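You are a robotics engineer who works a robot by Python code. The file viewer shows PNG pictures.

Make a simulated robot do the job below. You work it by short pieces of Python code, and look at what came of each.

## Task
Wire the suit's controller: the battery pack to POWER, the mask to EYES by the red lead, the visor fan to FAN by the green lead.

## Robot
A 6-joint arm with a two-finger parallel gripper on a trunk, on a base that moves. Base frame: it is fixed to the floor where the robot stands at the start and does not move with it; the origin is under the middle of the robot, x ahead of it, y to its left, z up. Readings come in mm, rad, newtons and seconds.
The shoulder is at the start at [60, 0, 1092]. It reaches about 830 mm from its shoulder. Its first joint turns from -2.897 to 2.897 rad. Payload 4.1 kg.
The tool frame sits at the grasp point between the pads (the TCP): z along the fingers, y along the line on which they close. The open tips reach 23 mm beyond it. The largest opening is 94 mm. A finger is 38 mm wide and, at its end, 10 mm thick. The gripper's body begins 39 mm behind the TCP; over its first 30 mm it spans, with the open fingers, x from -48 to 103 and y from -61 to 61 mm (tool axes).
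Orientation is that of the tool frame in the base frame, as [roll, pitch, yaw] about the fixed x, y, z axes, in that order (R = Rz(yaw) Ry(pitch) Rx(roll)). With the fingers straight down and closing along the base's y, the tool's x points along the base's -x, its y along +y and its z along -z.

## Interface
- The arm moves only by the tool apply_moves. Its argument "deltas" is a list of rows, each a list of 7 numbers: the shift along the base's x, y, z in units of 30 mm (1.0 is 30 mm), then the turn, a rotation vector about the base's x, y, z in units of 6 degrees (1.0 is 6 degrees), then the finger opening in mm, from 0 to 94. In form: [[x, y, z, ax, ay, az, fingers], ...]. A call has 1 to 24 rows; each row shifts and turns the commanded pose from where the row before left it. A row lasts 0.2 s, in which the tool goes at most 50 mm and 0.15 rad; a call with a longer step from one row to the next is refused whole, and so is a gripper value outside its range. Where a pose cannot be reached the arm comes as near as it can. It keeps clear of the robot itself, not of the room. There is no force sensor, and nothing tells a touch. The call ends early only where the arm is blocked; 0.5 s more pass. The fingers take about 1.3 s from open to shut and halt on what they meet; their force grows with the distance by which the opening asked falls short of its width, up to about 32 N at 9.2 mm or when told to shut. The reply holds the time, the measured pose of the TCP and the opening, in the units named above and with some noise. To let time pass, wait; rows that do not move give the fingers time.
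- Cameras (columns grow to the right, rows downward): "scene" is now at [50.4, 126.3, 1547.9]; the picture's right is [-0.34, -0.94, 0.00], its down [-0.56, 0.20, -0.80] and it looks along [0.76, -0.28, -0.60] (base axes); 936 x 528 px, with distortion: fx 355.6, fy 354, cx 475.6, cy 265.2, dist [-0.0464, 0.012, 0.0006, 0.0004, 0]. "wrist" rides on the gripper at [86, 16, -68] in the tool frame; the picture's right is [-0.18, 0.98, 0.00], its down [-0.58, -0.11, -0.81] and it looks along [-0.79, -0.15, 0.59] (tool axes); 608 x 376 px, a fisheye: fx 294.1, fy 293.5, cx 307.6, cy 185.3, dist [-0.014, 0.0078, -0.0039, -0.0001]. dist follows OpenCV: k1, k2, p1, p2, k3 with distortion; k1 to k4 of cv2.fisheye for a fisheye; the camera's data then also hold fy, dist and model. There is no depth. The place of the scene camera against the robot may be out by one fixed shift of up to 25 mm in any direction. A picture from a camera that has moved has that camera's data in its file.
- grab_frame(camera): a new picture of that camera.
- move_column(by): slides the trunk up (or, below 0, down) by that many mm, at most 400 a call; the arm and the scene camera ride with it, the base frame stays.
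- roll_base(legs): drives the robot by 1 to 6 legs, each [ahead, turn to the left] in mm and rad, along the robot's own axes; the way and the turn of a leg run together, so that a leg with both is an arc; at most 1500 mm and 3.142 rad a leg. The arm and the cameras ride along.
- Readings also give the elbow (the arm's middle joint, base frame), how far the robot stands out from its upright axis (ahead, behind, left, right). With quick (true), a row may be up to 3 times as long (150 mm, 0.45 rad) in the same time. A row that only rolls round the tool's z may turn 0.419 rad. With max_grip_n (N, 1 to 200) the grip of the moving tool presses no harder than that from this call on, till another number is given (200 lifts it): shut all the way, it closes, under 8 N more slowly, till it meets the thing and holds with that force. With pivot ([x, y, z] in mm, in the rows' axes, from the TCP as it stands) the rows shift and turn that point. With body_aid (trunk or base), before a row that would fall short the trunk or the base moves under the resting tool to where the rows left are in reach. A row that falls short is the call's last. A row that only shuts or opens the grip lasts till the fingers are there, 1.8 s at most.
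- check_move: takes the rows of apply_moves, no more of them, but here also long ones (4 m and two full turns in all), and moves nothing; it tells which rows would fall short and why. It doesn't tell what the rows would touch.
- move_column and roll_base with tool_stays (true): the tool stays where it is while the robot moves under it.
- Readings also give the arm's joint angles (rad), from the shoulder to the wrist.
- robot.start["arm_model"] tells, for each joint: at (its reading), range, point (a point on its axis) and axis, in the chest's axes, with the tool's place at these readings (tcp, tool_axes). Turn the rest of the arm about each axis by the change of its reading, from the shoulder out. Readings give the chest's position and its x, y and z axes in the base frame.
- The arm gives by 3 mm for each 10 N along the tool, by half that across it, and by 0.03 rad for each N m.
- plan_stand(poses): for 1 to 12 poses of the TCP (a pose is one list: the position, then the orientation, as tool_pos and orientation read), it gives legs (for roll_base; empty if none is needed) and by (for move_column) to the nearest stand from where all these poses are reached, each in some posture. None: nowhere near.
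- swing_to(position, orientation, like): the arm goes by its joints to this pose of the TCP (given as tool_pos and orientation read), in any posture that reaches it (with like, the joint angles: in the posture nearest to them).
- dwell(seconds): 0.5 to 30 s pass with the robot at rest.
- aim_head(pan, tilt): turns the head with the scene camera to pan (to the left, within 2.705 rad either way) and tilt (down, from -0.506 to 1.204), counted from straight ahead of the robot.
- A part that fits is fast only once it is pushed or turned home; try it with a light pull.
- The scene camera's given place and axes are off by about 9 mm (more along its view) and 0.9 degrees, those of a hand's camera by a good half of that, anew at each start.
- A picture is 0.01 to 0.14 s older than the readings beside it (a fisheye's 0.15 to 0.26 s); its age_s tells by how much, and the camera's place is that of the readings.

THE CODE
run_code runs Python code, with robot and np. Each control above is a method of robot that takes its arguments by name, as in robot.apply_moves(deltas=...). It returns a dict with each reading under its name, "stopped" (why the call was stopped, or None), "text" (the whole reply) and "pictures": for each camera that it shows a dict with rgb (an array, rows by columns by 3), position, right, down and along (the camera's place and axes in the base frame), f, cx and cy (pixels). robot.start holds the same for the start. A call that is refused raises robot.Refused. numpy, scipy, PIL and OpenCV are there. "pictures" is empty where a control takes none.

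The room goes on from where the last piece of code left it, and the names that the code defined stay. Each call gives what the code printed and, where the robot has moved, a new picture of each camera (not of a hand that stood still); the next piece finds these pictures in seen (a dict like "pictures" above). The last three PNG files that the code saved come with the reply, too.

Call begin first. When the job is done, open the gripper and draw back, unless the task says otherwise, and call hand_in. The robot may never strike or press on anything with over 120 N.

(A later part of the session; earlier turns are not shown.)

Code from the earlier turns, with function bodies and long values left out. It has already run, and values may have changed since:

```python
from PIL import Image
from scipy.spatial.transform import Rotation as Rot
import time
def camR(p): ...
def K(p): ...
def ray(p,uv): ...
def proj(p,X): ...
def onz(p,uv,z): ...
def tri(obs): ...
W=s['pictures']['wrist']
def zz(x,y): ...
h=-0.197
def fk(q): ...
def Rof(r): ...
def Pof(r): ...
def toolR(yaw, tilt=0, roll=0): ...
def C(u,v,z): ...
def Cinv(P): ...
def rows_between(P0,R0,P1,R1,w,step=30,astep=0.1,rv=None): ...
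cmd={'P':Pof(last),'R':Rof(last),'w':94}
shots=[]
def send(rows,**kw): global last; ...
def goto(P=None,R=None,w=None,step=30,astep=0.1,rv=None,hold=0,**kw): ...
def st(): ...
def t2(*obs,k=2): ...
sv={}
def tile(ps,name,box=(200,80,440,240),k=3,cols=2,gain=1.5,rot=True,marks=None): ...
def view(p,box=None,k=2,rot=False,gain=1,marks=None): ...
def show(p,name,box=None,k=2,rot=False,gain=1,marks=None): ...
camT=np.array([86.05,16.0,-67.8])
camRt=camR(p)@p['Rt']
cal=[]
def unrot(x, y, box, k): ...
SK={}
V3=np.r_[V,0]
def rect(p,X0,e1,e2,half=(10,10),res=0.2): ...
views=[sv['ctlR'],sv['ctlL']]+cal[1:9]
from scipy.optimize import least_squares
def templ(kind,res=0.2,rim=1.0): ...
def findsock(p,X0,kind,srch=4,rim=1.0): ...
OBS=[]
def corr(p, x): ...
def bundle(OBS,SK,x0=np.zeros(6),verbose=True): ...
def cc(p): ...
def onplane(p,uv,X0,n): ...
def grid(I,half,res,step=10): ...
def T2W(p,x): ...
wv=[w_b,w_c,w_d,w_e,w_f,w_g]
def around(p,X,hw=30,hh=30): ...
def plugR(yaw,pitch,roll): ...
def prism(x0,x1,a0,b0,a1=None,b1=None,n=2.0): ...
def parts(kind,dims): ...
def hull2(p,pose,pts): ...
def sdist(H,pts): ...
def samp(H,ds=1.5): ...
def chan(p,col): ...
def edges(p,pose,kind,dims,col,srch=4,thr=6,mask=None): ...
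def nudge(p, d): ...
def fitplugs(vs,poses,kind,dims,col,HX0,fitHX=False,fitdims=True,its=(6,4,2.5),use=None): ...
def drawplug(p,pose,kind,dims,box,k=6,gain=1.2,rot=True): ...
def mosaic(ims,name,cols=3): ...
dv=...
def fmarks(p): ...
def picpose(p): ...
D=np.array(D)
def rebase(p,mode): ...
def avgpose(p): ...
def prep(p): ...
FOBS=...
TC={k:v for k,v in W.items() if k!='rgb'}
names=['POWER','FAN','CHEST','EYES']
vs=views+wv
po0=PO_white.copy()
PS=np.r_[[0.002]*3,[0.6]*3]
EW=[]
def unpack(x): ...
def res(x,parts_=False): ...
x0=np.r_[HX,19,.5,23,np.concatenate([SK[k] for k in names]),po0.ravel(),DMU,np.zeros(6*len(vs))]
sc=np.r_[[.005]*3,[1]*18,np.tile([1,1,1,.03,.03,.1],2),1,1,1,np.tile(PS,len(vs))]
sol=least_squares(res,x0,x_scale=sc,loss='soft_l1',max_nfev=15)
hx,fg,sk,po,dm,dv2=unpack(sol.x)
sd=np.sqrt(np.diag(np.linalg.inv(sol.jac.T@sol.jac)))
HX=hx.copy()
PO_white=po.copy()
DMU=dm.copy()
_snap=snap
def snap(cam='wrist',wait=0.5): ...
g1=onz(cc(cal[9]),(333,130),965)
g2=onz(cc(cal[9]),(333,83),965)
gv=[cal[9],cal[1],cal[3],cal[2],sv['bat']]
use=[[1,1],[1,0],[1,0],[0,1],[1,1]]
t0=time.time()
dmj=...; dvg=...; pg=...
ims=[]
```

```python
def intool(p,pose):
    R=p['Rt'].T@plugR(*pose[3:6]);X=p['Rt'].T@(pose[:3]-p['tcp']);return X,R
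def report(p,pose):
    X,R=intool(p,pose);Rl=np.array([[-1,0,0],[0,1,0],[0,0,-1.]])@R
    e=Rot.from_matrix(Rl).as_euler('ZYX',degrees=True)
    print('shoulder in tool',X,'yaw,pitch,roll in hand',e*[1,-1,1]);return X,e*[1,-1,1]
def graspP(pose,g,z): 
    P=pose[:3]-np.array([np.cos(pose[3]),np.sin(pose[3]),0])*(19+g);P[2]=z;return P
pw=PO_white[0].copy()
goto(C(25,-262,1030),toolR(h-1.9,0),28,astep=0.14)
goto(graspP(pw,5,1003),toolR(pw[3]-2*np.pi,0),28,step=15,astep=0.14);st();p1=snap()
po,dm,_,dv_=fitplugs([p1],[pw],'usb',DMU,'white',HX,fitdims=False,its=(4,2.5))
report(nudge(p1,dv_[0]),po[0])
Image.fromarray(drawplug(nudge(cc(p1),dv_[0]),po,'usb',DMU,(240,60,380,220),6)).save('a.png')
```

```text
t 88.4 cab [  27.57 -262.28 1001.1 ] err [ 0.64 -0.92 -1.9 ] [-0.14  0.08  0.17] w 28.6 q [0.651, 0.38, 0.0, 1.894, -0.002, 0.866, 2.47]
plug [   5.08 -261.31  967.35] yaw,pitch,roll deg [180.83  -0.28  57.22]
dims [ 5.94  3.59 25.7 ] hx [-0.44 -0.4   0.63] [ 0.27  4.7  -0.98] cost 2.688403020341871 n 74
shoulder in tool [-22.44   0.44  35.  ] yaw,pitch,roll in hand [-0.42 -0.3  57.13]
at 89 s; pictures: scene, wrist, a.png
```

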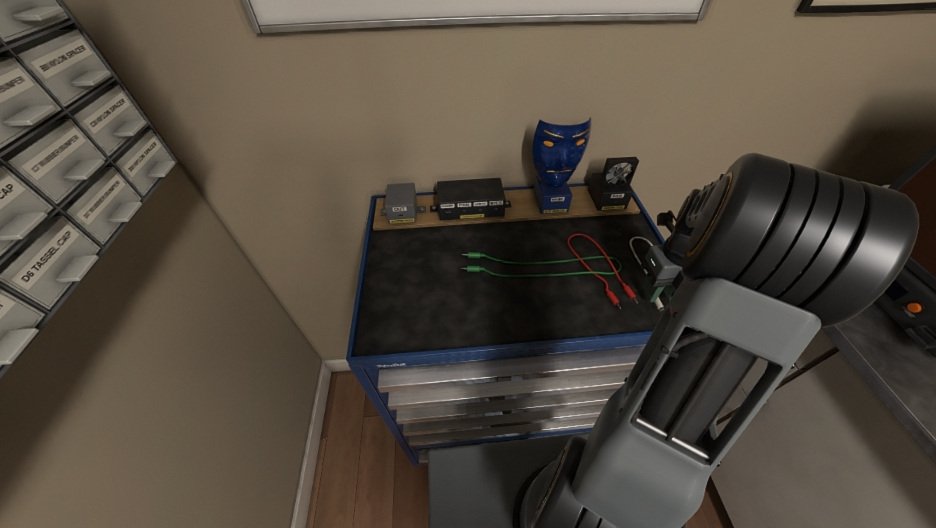

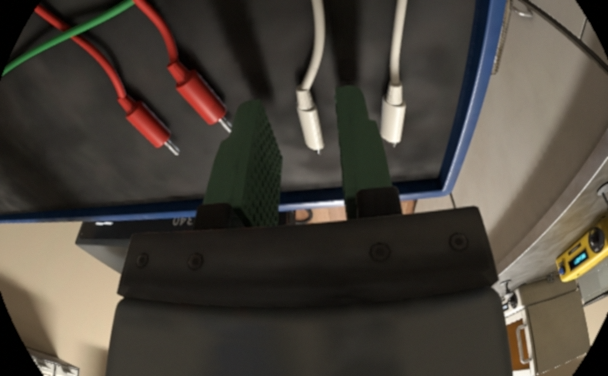

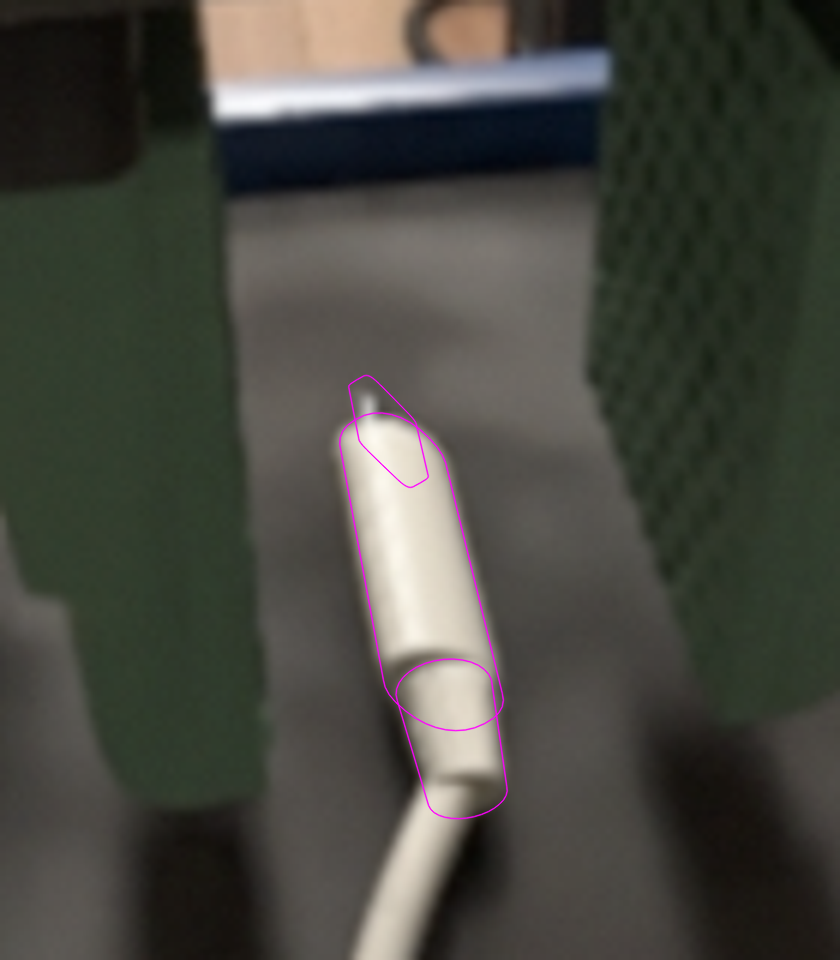

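```python
def toolmove(d,**kw): return goto(cmd['P']+cmd['R']@np.array(d,float),**kw)
goto(w=19,hold=2)
P=cmd['P'].copy();P[2]=991;goto(P,step=5);st();pa=snap()
toolmove((0,9,0),step=2);pb=snap()
toolmove((0,4,0),step=2);pc=snap()
toolmove((0,-6,0),step=3);pd=snap()
P=cmd['P'].copy();P[2]=1003;goto(P,w=28,step=5);pe=snap();st()
tile([pa,pb,pc,pd,pe],'a.png',box=(260,50,400,210),k=4,cols=3,gain=1.1)
```

```text
t 91.0 cab [  26.96 -262.3   988.7 ] err [ 0.04 -0.82 -2.3 ] [-0.12  0.2   0.05] w 19.6 q [0.651, 0.403, 0.0, 1.902, -0.002, 0.836, 2.471]
t 97.7 cab [  27.98 -270.46 1002.2 ] err [ 0.67 -2.13 -0.8 ] [-0.14  0.08  0.05] w 28.3 q [0.663, 0.393, 0.0, 1.873, -0.002, 0.874, 2.459]
at 98 s; pictures: scene, wrist, a.png
```

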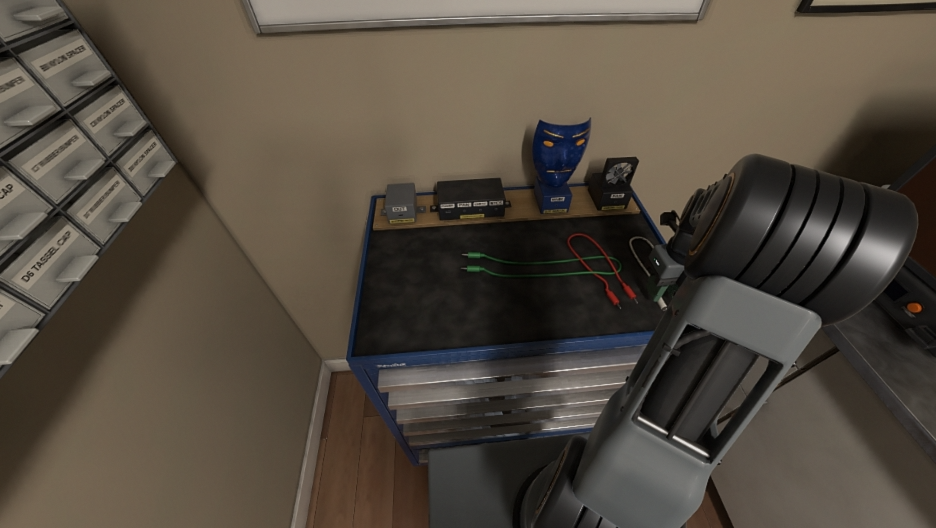

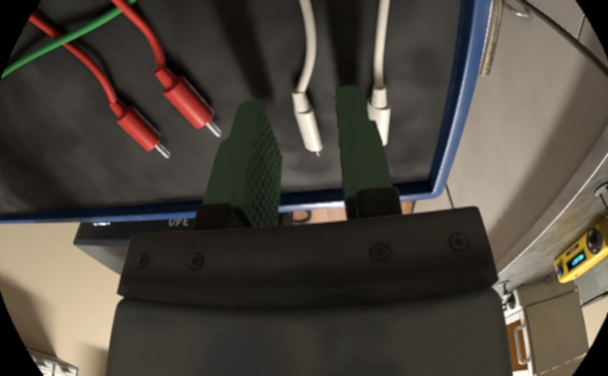

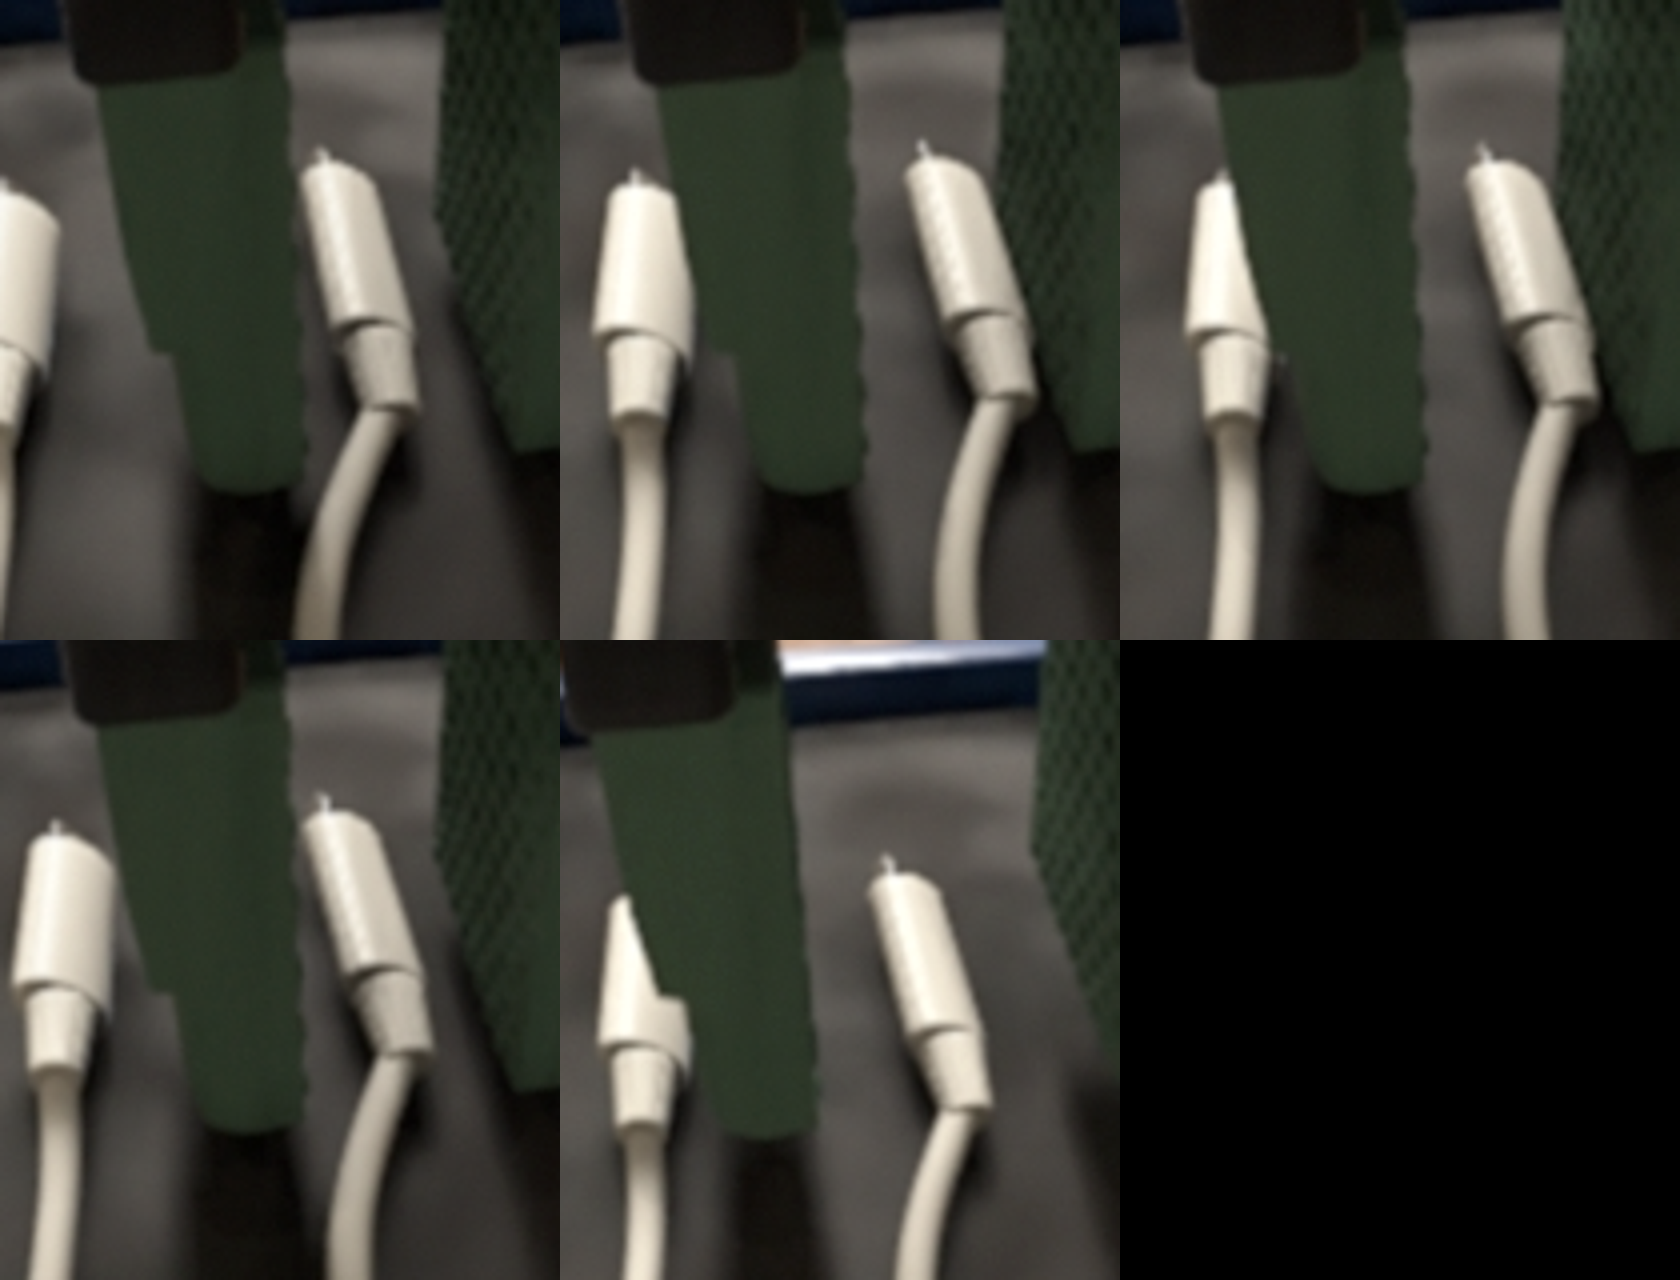

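```python
def fit1(ps,pose,kind,dims,col,sig,its=(5,3,2),mask=None,verbose=True):
    # pose of one plug from views ps (already corrected cameras), with a prior of widths sig about pose
    x=np.array(pose,float);pr=parts(kind,dims)[0]
    for sr in its:
        E=[edges(p,x,kind,dims,col,sr,mask=mask) for p in ps]
        f=lambda y: np.r_[np.concatenate([sdist(hull2(p,y,pr),e)/0.8 for p,e in zip(ps,E) if len(e)]),(y-pose)/sig]
        so=least_squares(f,x,x_scale=[1,1,1,.03,.03,.1],loss='soft_l1');x=so.x
    if verbose: print('plug',Cinv(x[:3]),'ypr',np.degrees(x[3:]-[h,0,0]),'cost',round(so.cost,1),'n',len(so.fun))
    return x
SIGM=np.array([6,6,0.3,0.2,0.03,0.3])
pw[:3]+=-V3*7
pw=fit1([cc(pe)],pw,'usb',DMU,'white',SIGM,its=(8,4,2));X,e=report(pe,pw)
goto(graspP(pw,5,1003)+(cmd['P']-pe['tcp'])*[1,1,0],toolR(pw[3]-2*np.pi,0),step=5)
P=cmd['P'].copy();P[2]=986;goto(P,w=20,step=5);pa=snap();st();print(Cinv(pa['tcp']))
pw=fit1([cc(pa)],pw,'usb',DMU,'white',SIGM);X,e=report(pa,pw)
Image.fromarray(drawplug(cc(pa),pw,'usb',DMU,(240,60,380,220),6)).save('a.png')
```

```text
plug [   2.24 -268.54  965.08] ypr [182.82  -0.39  55.19] cost 1.7 n 61
shoulder in tool [-26.05  -0.79  37.34] yaw,pitch,roll in hand [ 1.61 -0.44 55.15]
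t 99.7 cab [  25.08 -267.67  985.2 ] err [ 0.18 -0.62 -0.8 ] [-0.03  0.06  0.11] w 20.3 q [0.665, 0.415, 0.0, 1.895, -0.002, 0.829, 2.431]
[  25.28 -266.19  986.51]
plug [   1.34 -267.14  965.08] ypr [183.44  -0.27  56.04] cost 1.2 n 62
shoulder in tool [-23.94  -0.23  21.44] yaw,pitch,roll in hand [ 0.63 -0.31 56.  ]
at 100 s; pictures: scene, wrist, a.png
```

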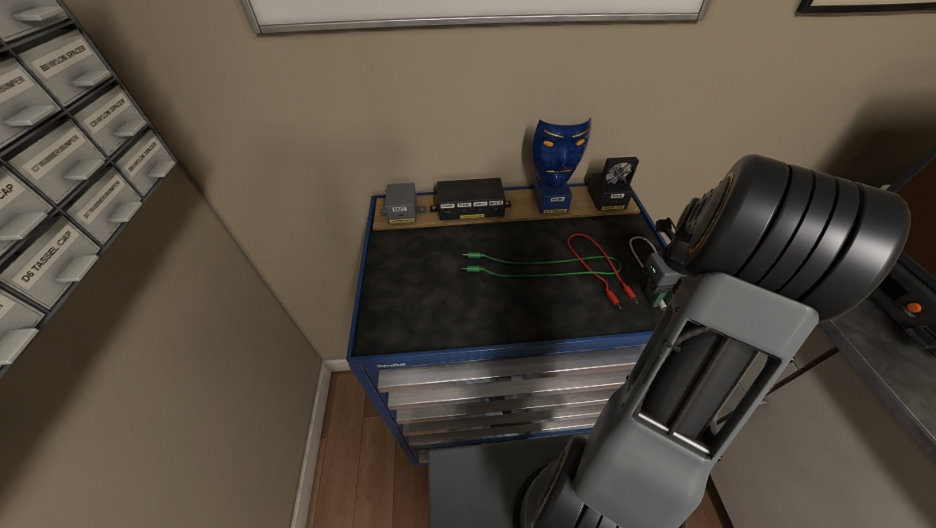

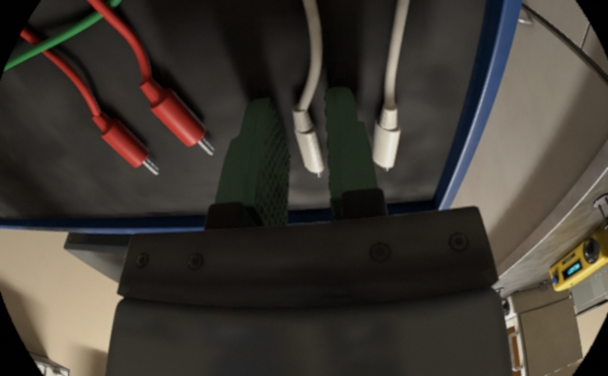

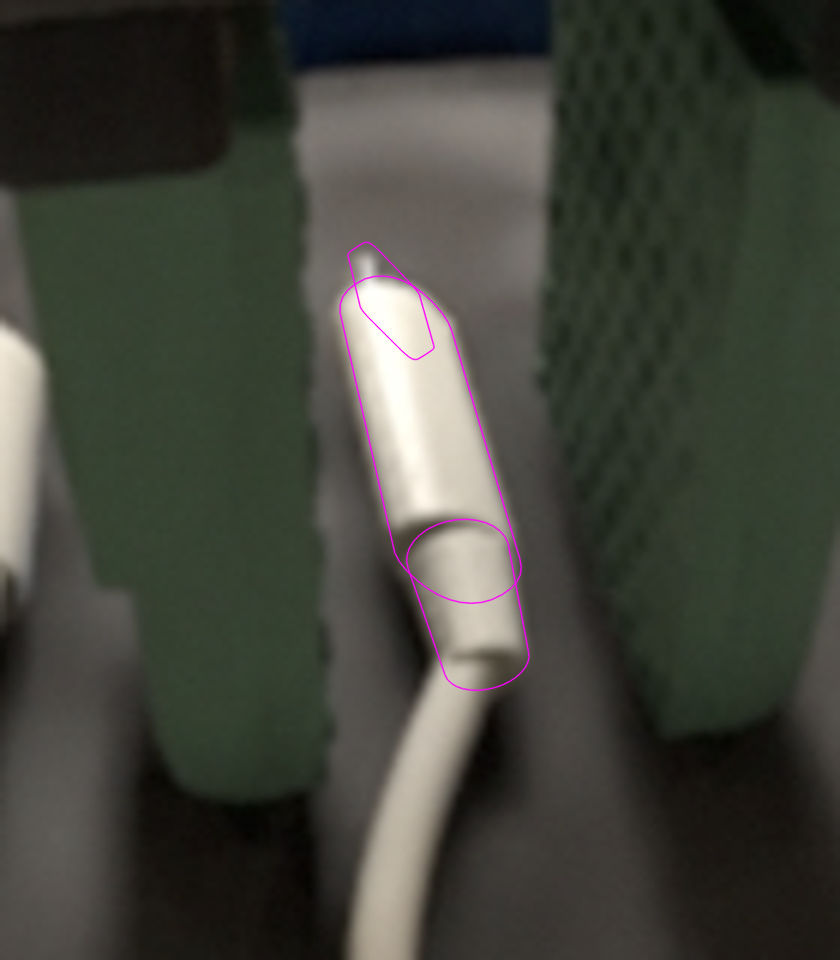

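```python
P=cmd['P'].copy();P[2]-=3;goto(P,step=3);pa=snap();print(Cinv(pa['tcp']))
goto(w=0,hold=6,max_grip_n=5);pb=snap();st()
tile([pa,pb],'a.png',box=(260,50,400,210),k=6,cols=2,gain=1.1)
```

```text
[  25.88 -267.81  983.01]
t 104.5 cab [  25.53 -268.4   983.4 ] err [ 0.48 -1.42  0.4 ] [0.1  0.04 0.05] w 8.2 q [0.667, 0.422, 0.0, 1.895, 0.0, 0.824, 2.429]
at 105 s; pictures: scene, wrist, a.png
```

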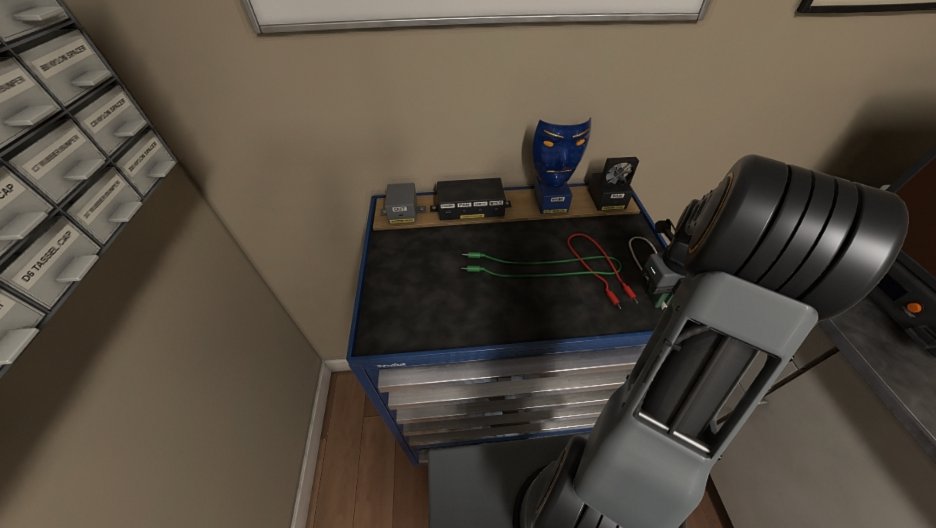

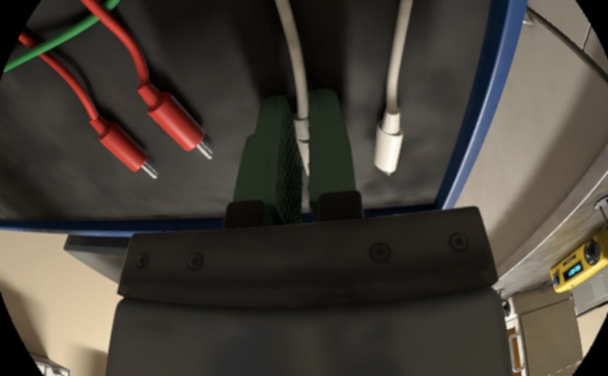

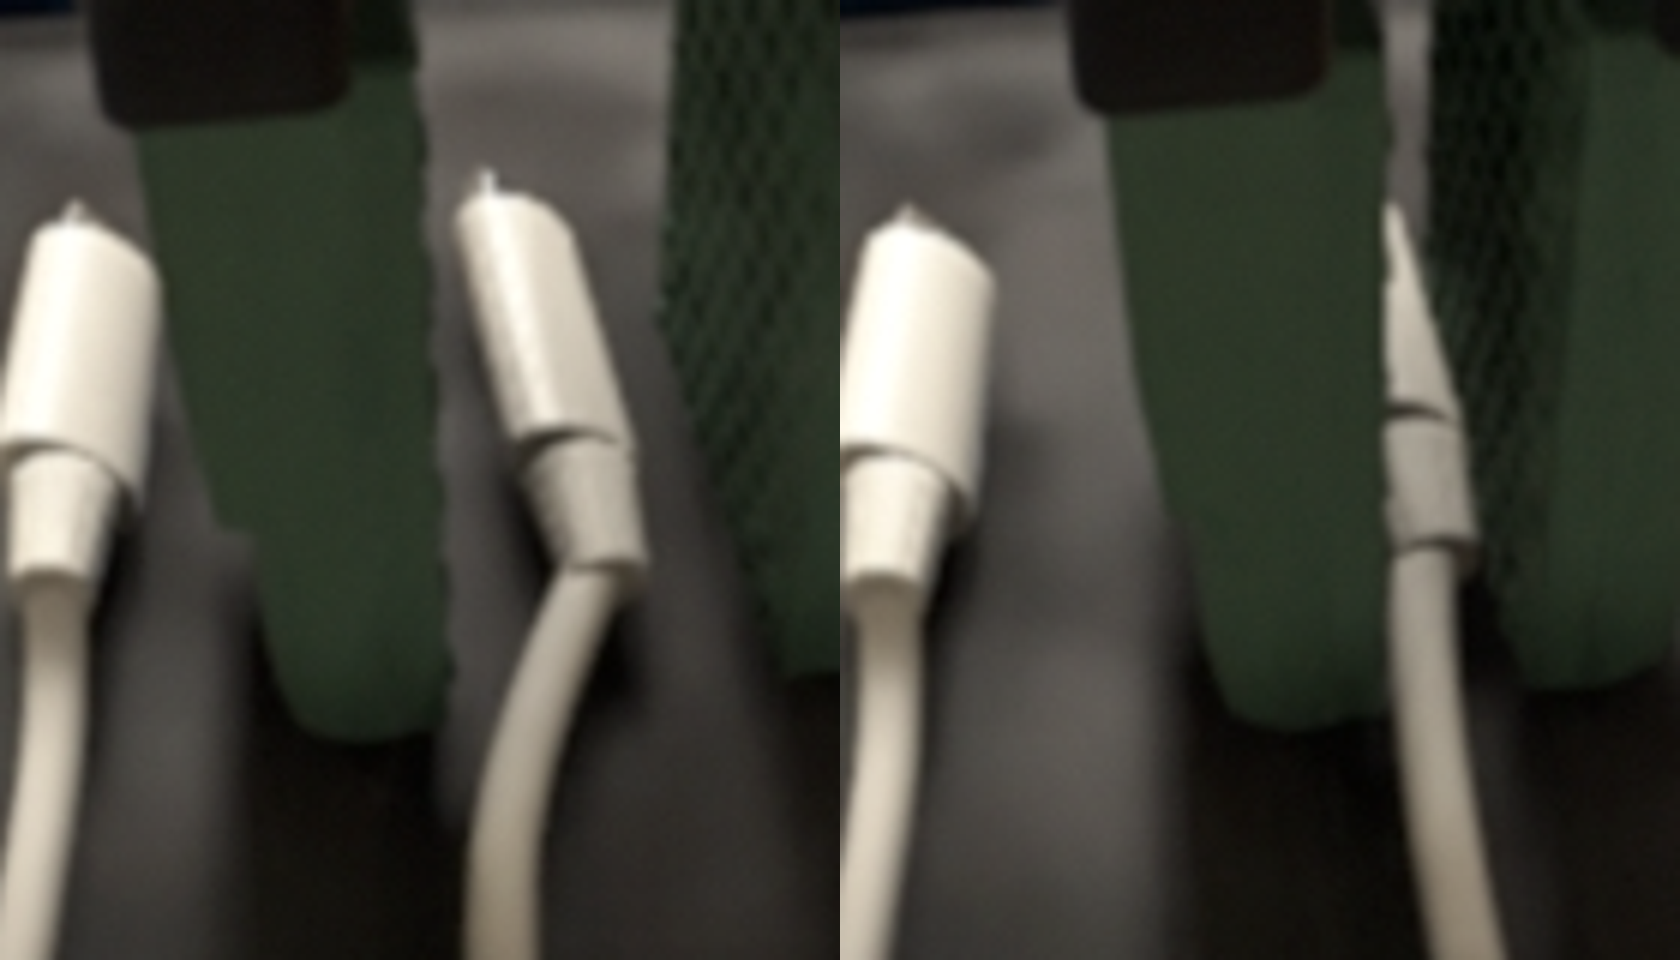

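```python
def posePlug(Xw,R,Xt): return np.array(Xw)-R@np.array(Xt,float)
def gotoPivot(Xw,R,Xt,step=20,astep=0.1,w=None,**kw):
    # move so that tool point Xt goes straight to Xw while the tool turns to R
    w=cmd['w'] if w is None else w
    X0=cmd['P']+cmd['R']@np.array(Xt,float);R0=cmd['R'];rv=Rot.from_matrix(R@R0.T).as_rotvec()
    n=int(max(1,np.ceil(np.linalg.norm(Xw-X0)/step),np.ceil(np.linalg.norm(rv)/astep)))
    rows=[];Pp=cmd['P']
    for i in range(1,n+1):
        Ri=Rot.from_rotvec(rv*i/n).as_matrix()@R0;Pi=X0+(Xw-X0)*i/n-Ri@np.array(Xt,float)
        rows.append([*map(float,(Pi-Pp)/30),*map(float,np.degrees(rv)/n/6),float(w)]);Pp=Pi
    cmd['w']=w
    ok=send(rows,**kw)
    if ok: cmd['P']=Pp;cmd['R']=R
    return ok
XT=np.array([0,0,18.]);yw=pw[3]-2*np.pi
X0=cmd['P']+cmd['R']@XT
gotoPivot(X0+[0,0,40],toolR(yw),XT,step=8);pa=snap();st()
gotoPivot(X0+[0,0,40],toolR(yw,0,-0.5),XT);pb=snap();st()
gotoPivot(X0+[0,0,40],toolR(yw,0,-1.0),XT);pc=snap();st()
tile([pa,pb,pc],'a.png',box=(100,0,520,240),k=2,cols=2,gain=1.1)
```

```text
t 106.4 cab [  25.57 -267.06 1022.8 ] err [ 0.78 -0.12 -0.2 ] [-0.03  0.   -0.06] w 8.2 q [0.667, 0.349, 0.0, 1.868, 0.0, 0.925, 2.421]
t 108.4 cab [  26.17 -276.22 1020.9 ] err [ 0.76 -0.67  0.1 ] [-0.19  0.03 -0.12] w 8.2 q [0.806, 0.572, 0.0, 1.595, 0.323, 1.374, 2.152]
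t 110.4 cab [  26.87 -281.79 1014.3 ] err [ 1.25  0.19 -0.43] [-0.1  -0.16 -0.17] w 8.2 q [0.888, 0.843, 0.0, 1.335, 0.536, 1.822, 2.089]
at 110 s; pictures: scene, wrist, a.png
```

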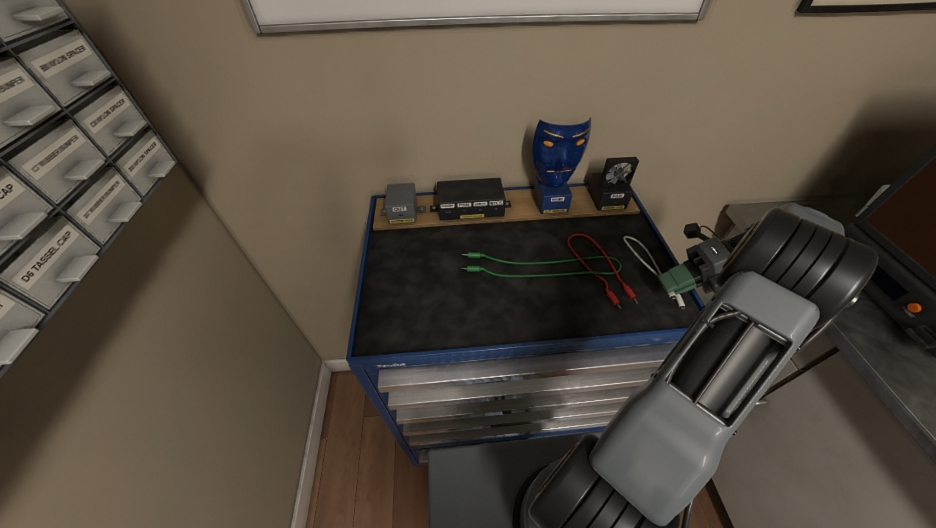

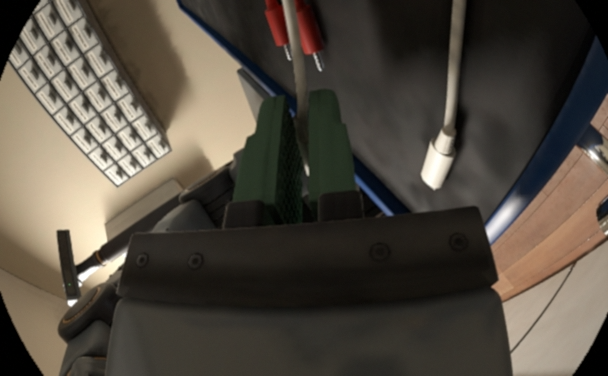

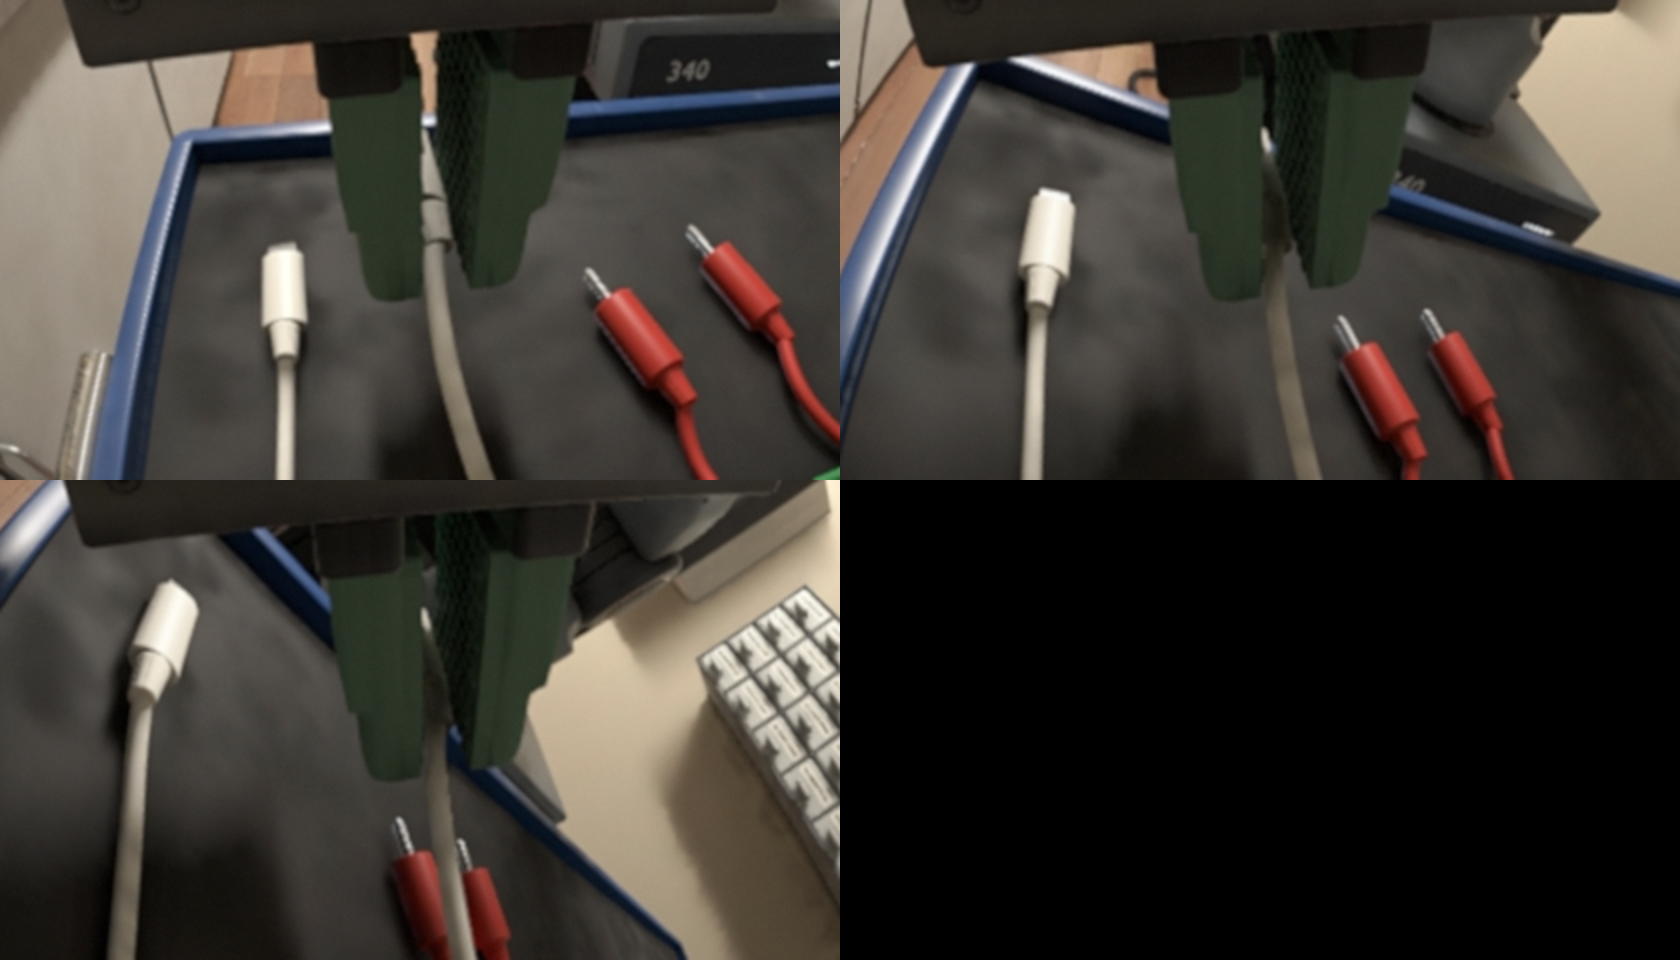

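```python
ims=[]
for p in (pa,pb,pc):
    best=None
    for r0 in (-0.3,0.3,0.8):
        x=PO_white[1].copy();x[5]=r0;x[2]=964;x[4]=0
        x=fit1([cc(p)],x,'usb',DMU,'white',np.array([6,6,1.5,0.2,0.1,0.6]),its=(8,5,3,2))
    uv=proj(cc(p),x[:3]-plugR(*x[3:])[:,0]*13).astype(int)
    ims.append(drawplug(cc(p),x,'usb',DMU,(uv[0]-40,uv[1]-50,uv[0]+40,uv[1]+40),6));print()
mosaic(ims,'a.png',3)
```

```text
plug [   2.48 -305.97  962.95] ypr [186.22 -12.7  -13.55] cost 3.5 n 57
plug [   0.24 -305.9   964.15] ypr [184.6   -3.69 -12.99] cost 3.4 n 55
plug [   2.14 -305.99  962.88] ypr [186.15 -12.36 -13.1 ] cost 6.3 n 59

plug [   1.55 -305.86  962.96] ypr [181.15  -6.42  -9.71] cost 2.3 n 65
plug [   1.66 -305.85  963.19] ypr [181.21  -5.62  -5.84] cost 2.4 n 66
plug [   1.73 -305.9   964.1 ] ypr [180.88  -7.19  10.  ] cost 2.7 n 59

plug [   1.31 -306.48  961.73] ypr [188.29  -1.94 -17.72] cost 9.7 n 38
plug [  -1.8  -307.83  964.2 ] ypr [236.76  52.31 -19.91] cost 25.8 n 59
plug [   0.81 -307.4   964.27] ypr [197.05  21.19  18.84] cost 18.5 n 55
at 110 s; pictures: a.png
```

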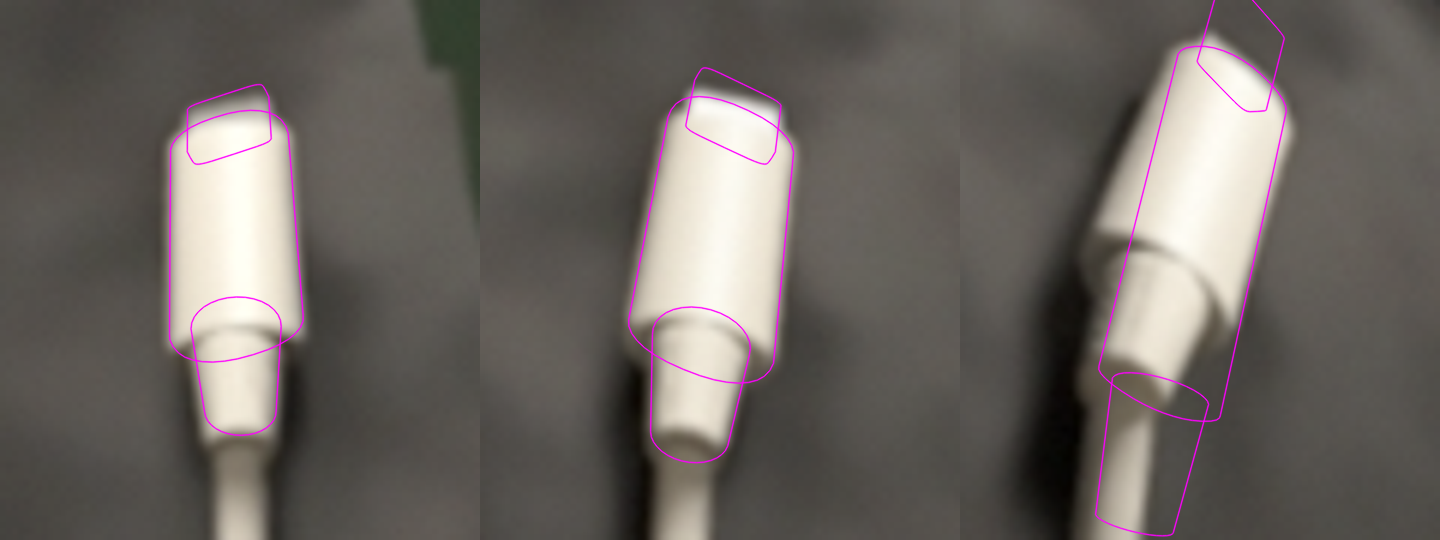

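```python
Xr=X0+V3*8
gotoPivot(Xr+[0,0,30],toolR(yw,0,-0.72),XT)
Xr[2]=976;gotoPivot(Xr,toolR(yw,0,-0.72),XT,step=5);pa=snap();st()
goto(w=15,hold=3);pb=snap()
toolmove((0,0,-25),step=6);pc=snap()
goto(graspP(PO_white[0],15,1025)-V3*18,toolR(yw),94);pd=snap();st()
tile([pa,pb,pc,pd],'a.png',box=(150,0,470,220),k=3,cols=2,gain=1.1)
```

```text
t 113.2 cab [  25.45 -270.55  990.3 ] err [0.04 0.4  0.77] [ 0.    0.17 -0.06] w 8.2 q [0.84, 0.721, 0.0, 1.52, 0.426, 1.506, 2.084]
t 120.4 cab [  38.   -278.75 1024.2 ] err [ 1.32  0.28 -0.8 ] [-0.09  0.01 -0.17] w 93.4 q [0.668, 0.394, 0.0, 1.794, 0.0, 0.951, 2.417]
at 120 s; pictures: scene, wrist, a.png
```

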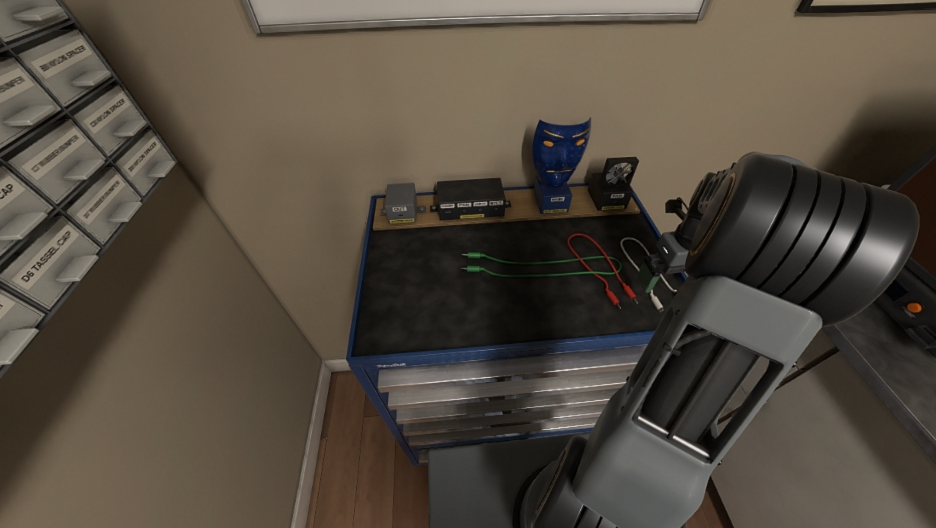

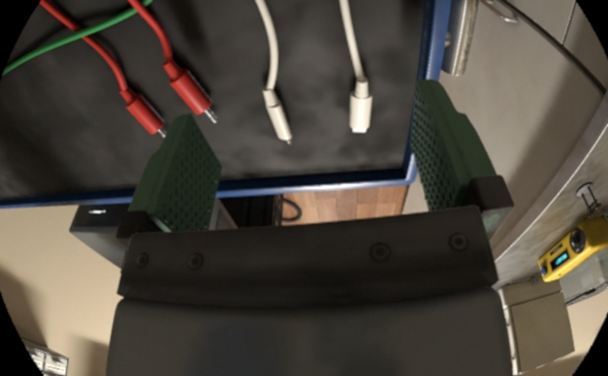

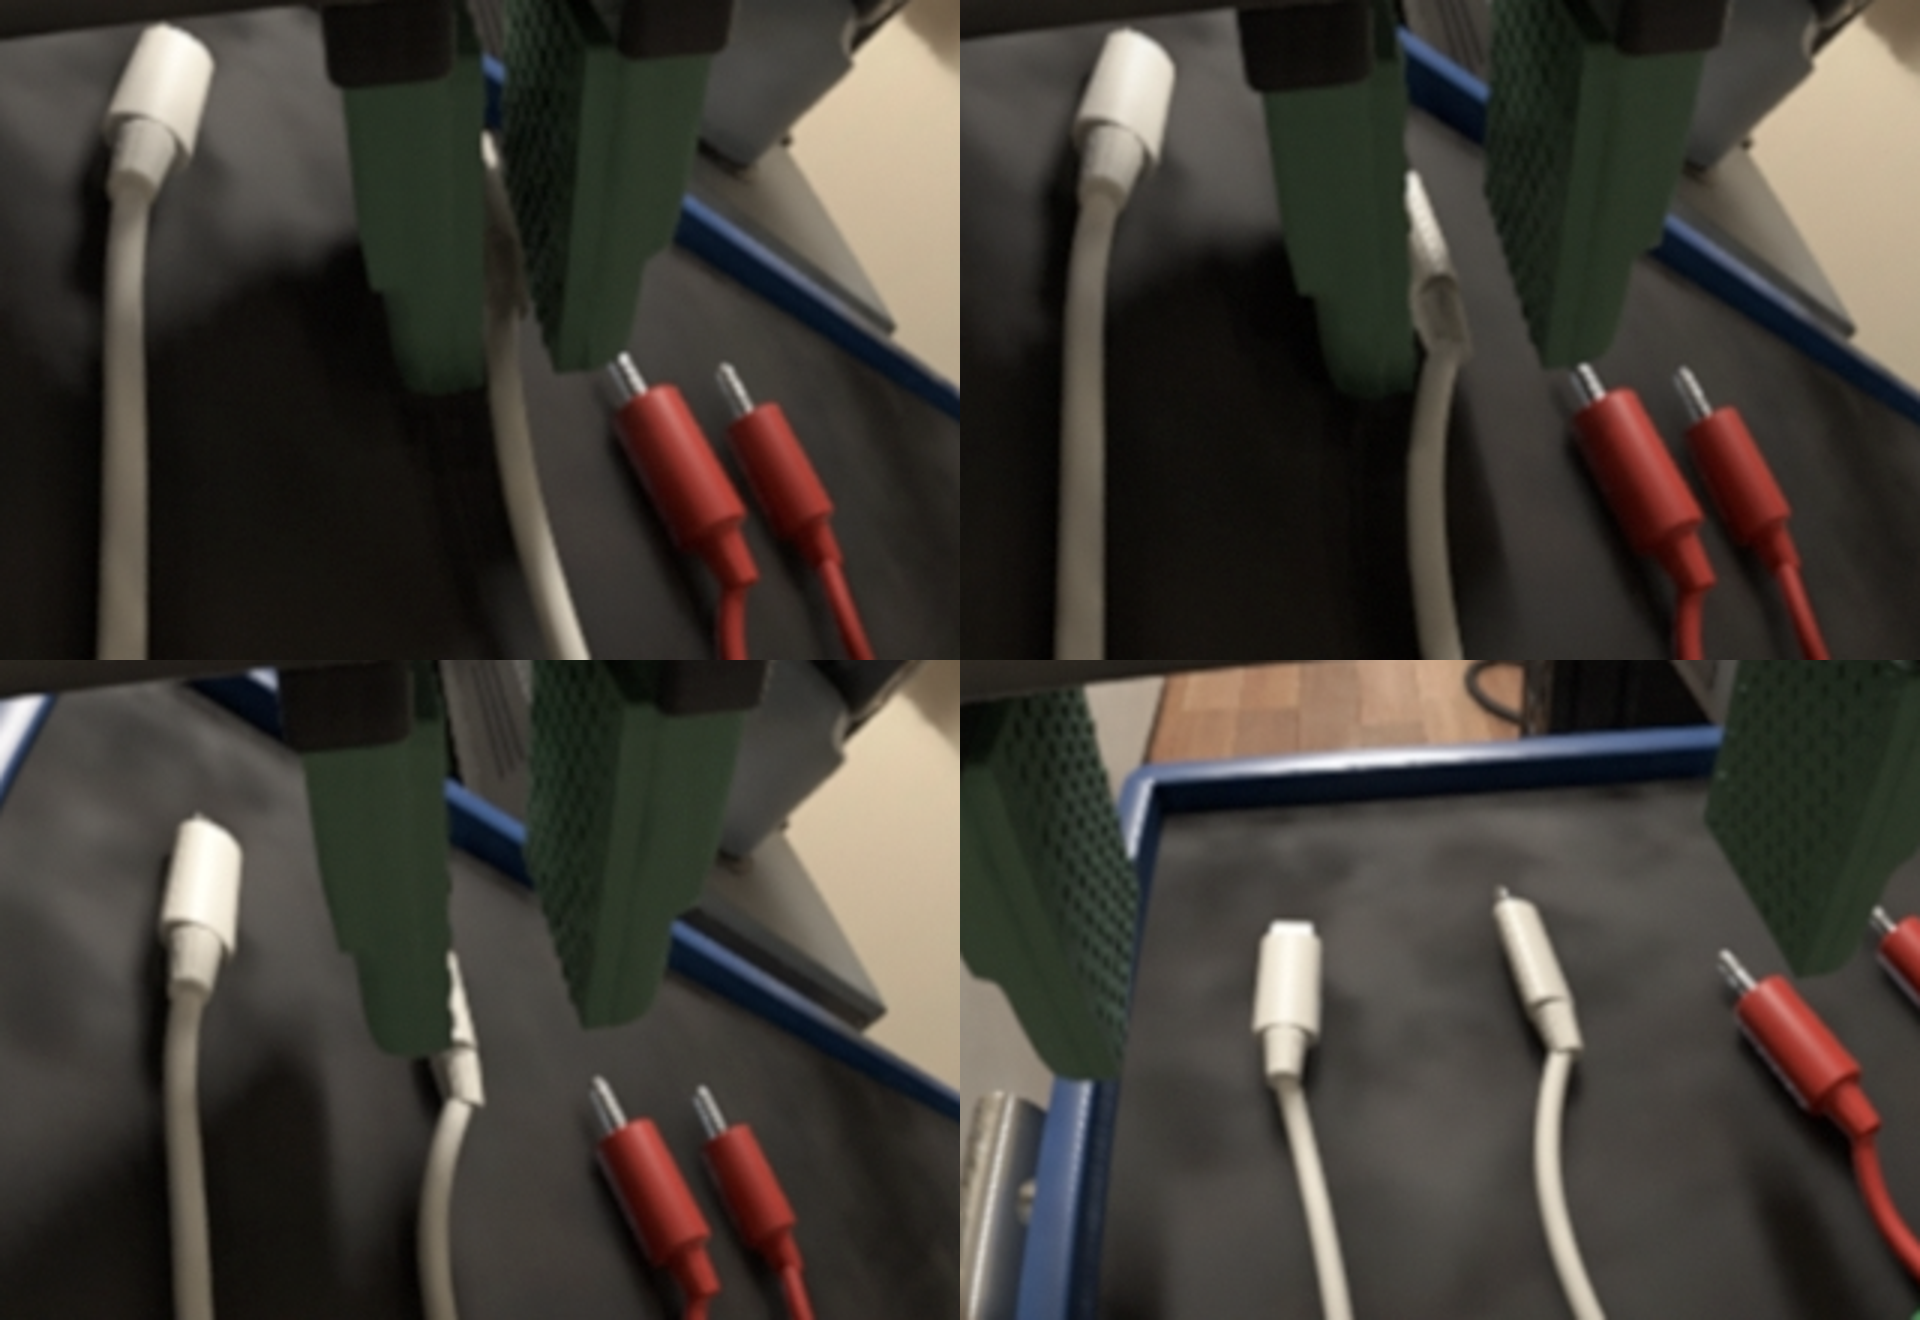

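```python
def lookat(pose,dy,z=1012,back=5,w=94,tilt=0,**kw):
    yaw=pose[3]+dy;mid=pose[:3]-plugR(*pose[3:6])[:,0]*13
    P=mid-np.array([np.cos(yaw),np.sin(yaw),0])*back;P[2]=z
    goto(P,toolR(yaw,tilt),w,step=20,astep=0.14);return snap()
w2=np.r_[C(1.5,-305.9,963),h-np.pi+0.03,-0.1,-0.1]
va=lookat(w2,1.4);vb=lookat(w2,0.7);vc=lookat(w2,0.0,back=15)
def fitN(ps,pose,kind,dims,col,sig=np.array([8,8,3,.3,.2,.5]),its=(8,5,3,2),draw=True,name='a.png'):
    n=len(ps);x=np.r_[pose,np.zeros(6*n)];pr=parts(kind,dims)[0];cs=[cc(p) for p in ps]
    for sr in its:
        E=[edges(nudge(p,x[6+6*i:12+6*i]),x[:6],kind,dims,col,sr) for i,p in enumerate(cs)]
        f=lambda y: np.r_[np.concatenate([sdist(hull2(nudge(p,y[6+6*i:12+6*i]),y[:6],pr),E[i])/0.8 for i,p in enumerate(cs) if len(E[i])]),(y[:6]-pose)/sig,(y[6:].reshape(-1,6)/PS).ravel()]
        so=least_squares(f,x,x_scale=np.r_[1,1,1,.03,.03,.1,np.tile(PS,n)],loss='soft_l1',max_nfev=15);x=so.x
    print('plug',Cinv(x[:3]),'ypr',np.degrees(x[3:6]-[h,0,0]),'cost',round(so.cost,1),'n',len(so.fun))
    if draw:
        ims=[]
        for i,p in enumerate(cs):
            q=nudge(p,x[6+6*i:12+6*i]);uv=proj(q,x[:3]-plugR(*x[3:6])[:,0]*11).astype(int)
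            ims.append(drawplug(q,x[:6],kind,dims,(uv[0]-55,uv[1]-55,uv[0]+55,uv[1]+55),4,1.1 if col=='white' else 1.5))
        mosaic(ims,name,min(4,n))
    return x[:6],x[6:].reshape(-1,6)
w2,dvs=fitN([va,vb,vc,pd],w2,'usb',DMU,'white')
```

```text
plug [   2.5  -306.89  962.55] ypr [-181.     -7.      8.88] cost 6.1 n 266
at 127 s; pictures: scene, wrist, a.png
```

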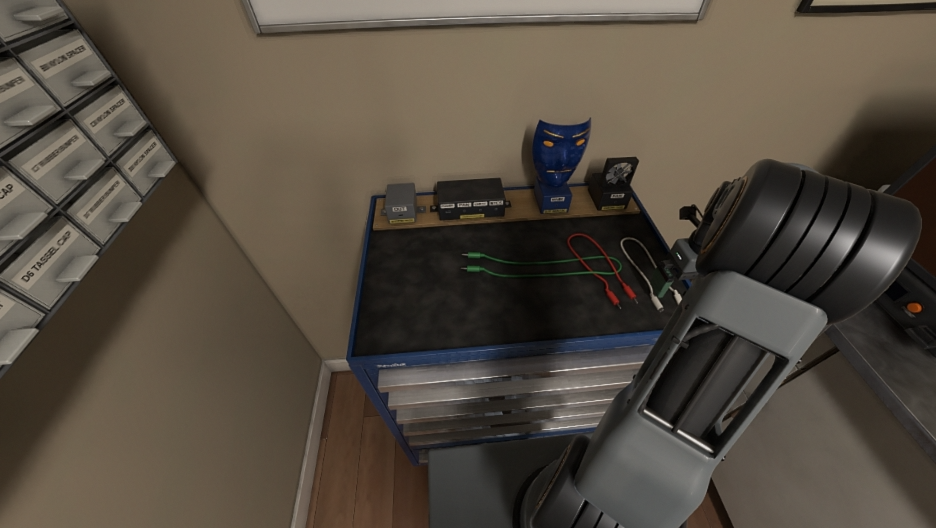

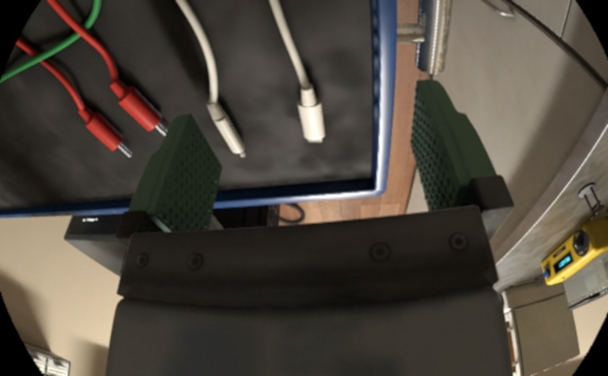

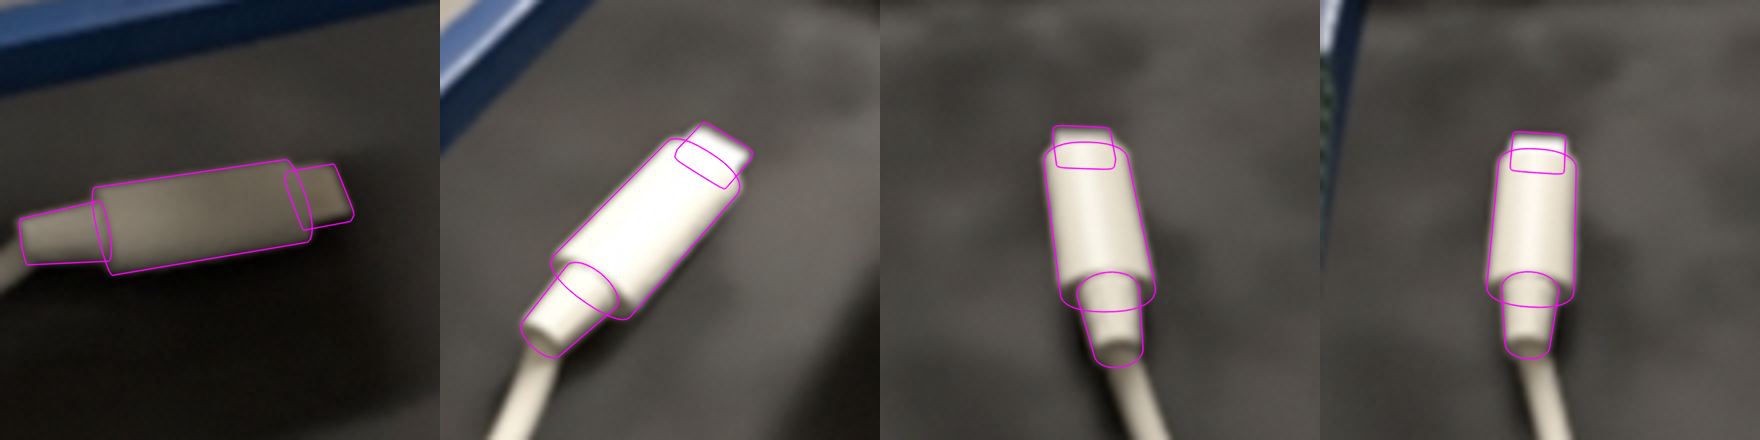

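```python
print('rim',Cinv(onz(cc(vc),(372,130),959)),Cinv(onz(cc(vc),(380,130),970)))
yw=w2[3]
goto(graspP(w2,5,1003),toolR(yw),22,step=10);goto(hold=3)
goto(graspP(w2,5,988),step=5);pa=snap();st()
x=fit1([cc(pa)],w2,'usb',DMU,'white',np.array([6,6,0.2,0.1,0.01,0.05]));X,e=report(pa,x)
Image.fromarray(drawplug(cc(pa),x,'usb',DMU,(240,60,380,220),6)).save('a.png')
```

```text
rim [  -2.37 -340.27  959.  ] [   7.49 -342.82  970.  ]
t 131.7 cab [  27.02 -309.09  988.1 ] err [ 0.16 -1.85  0.1 ] [-0.44  0.04  0.25] w 35.8 q [0.731, 0.485, 0.0, 1.778, -0.007, 0.873, 2.429]
plug [   2.41 -305.91  962.52] ypr [-181.3    -6.85   11.44] cost 1.9 n 57
shoulder in tool [-24.61  -2.23  24.92] yaw,pitch,roll in hand [-0.54 -6.81 11.12]
at 132 s; pictures: scene, wrist, a.png
```

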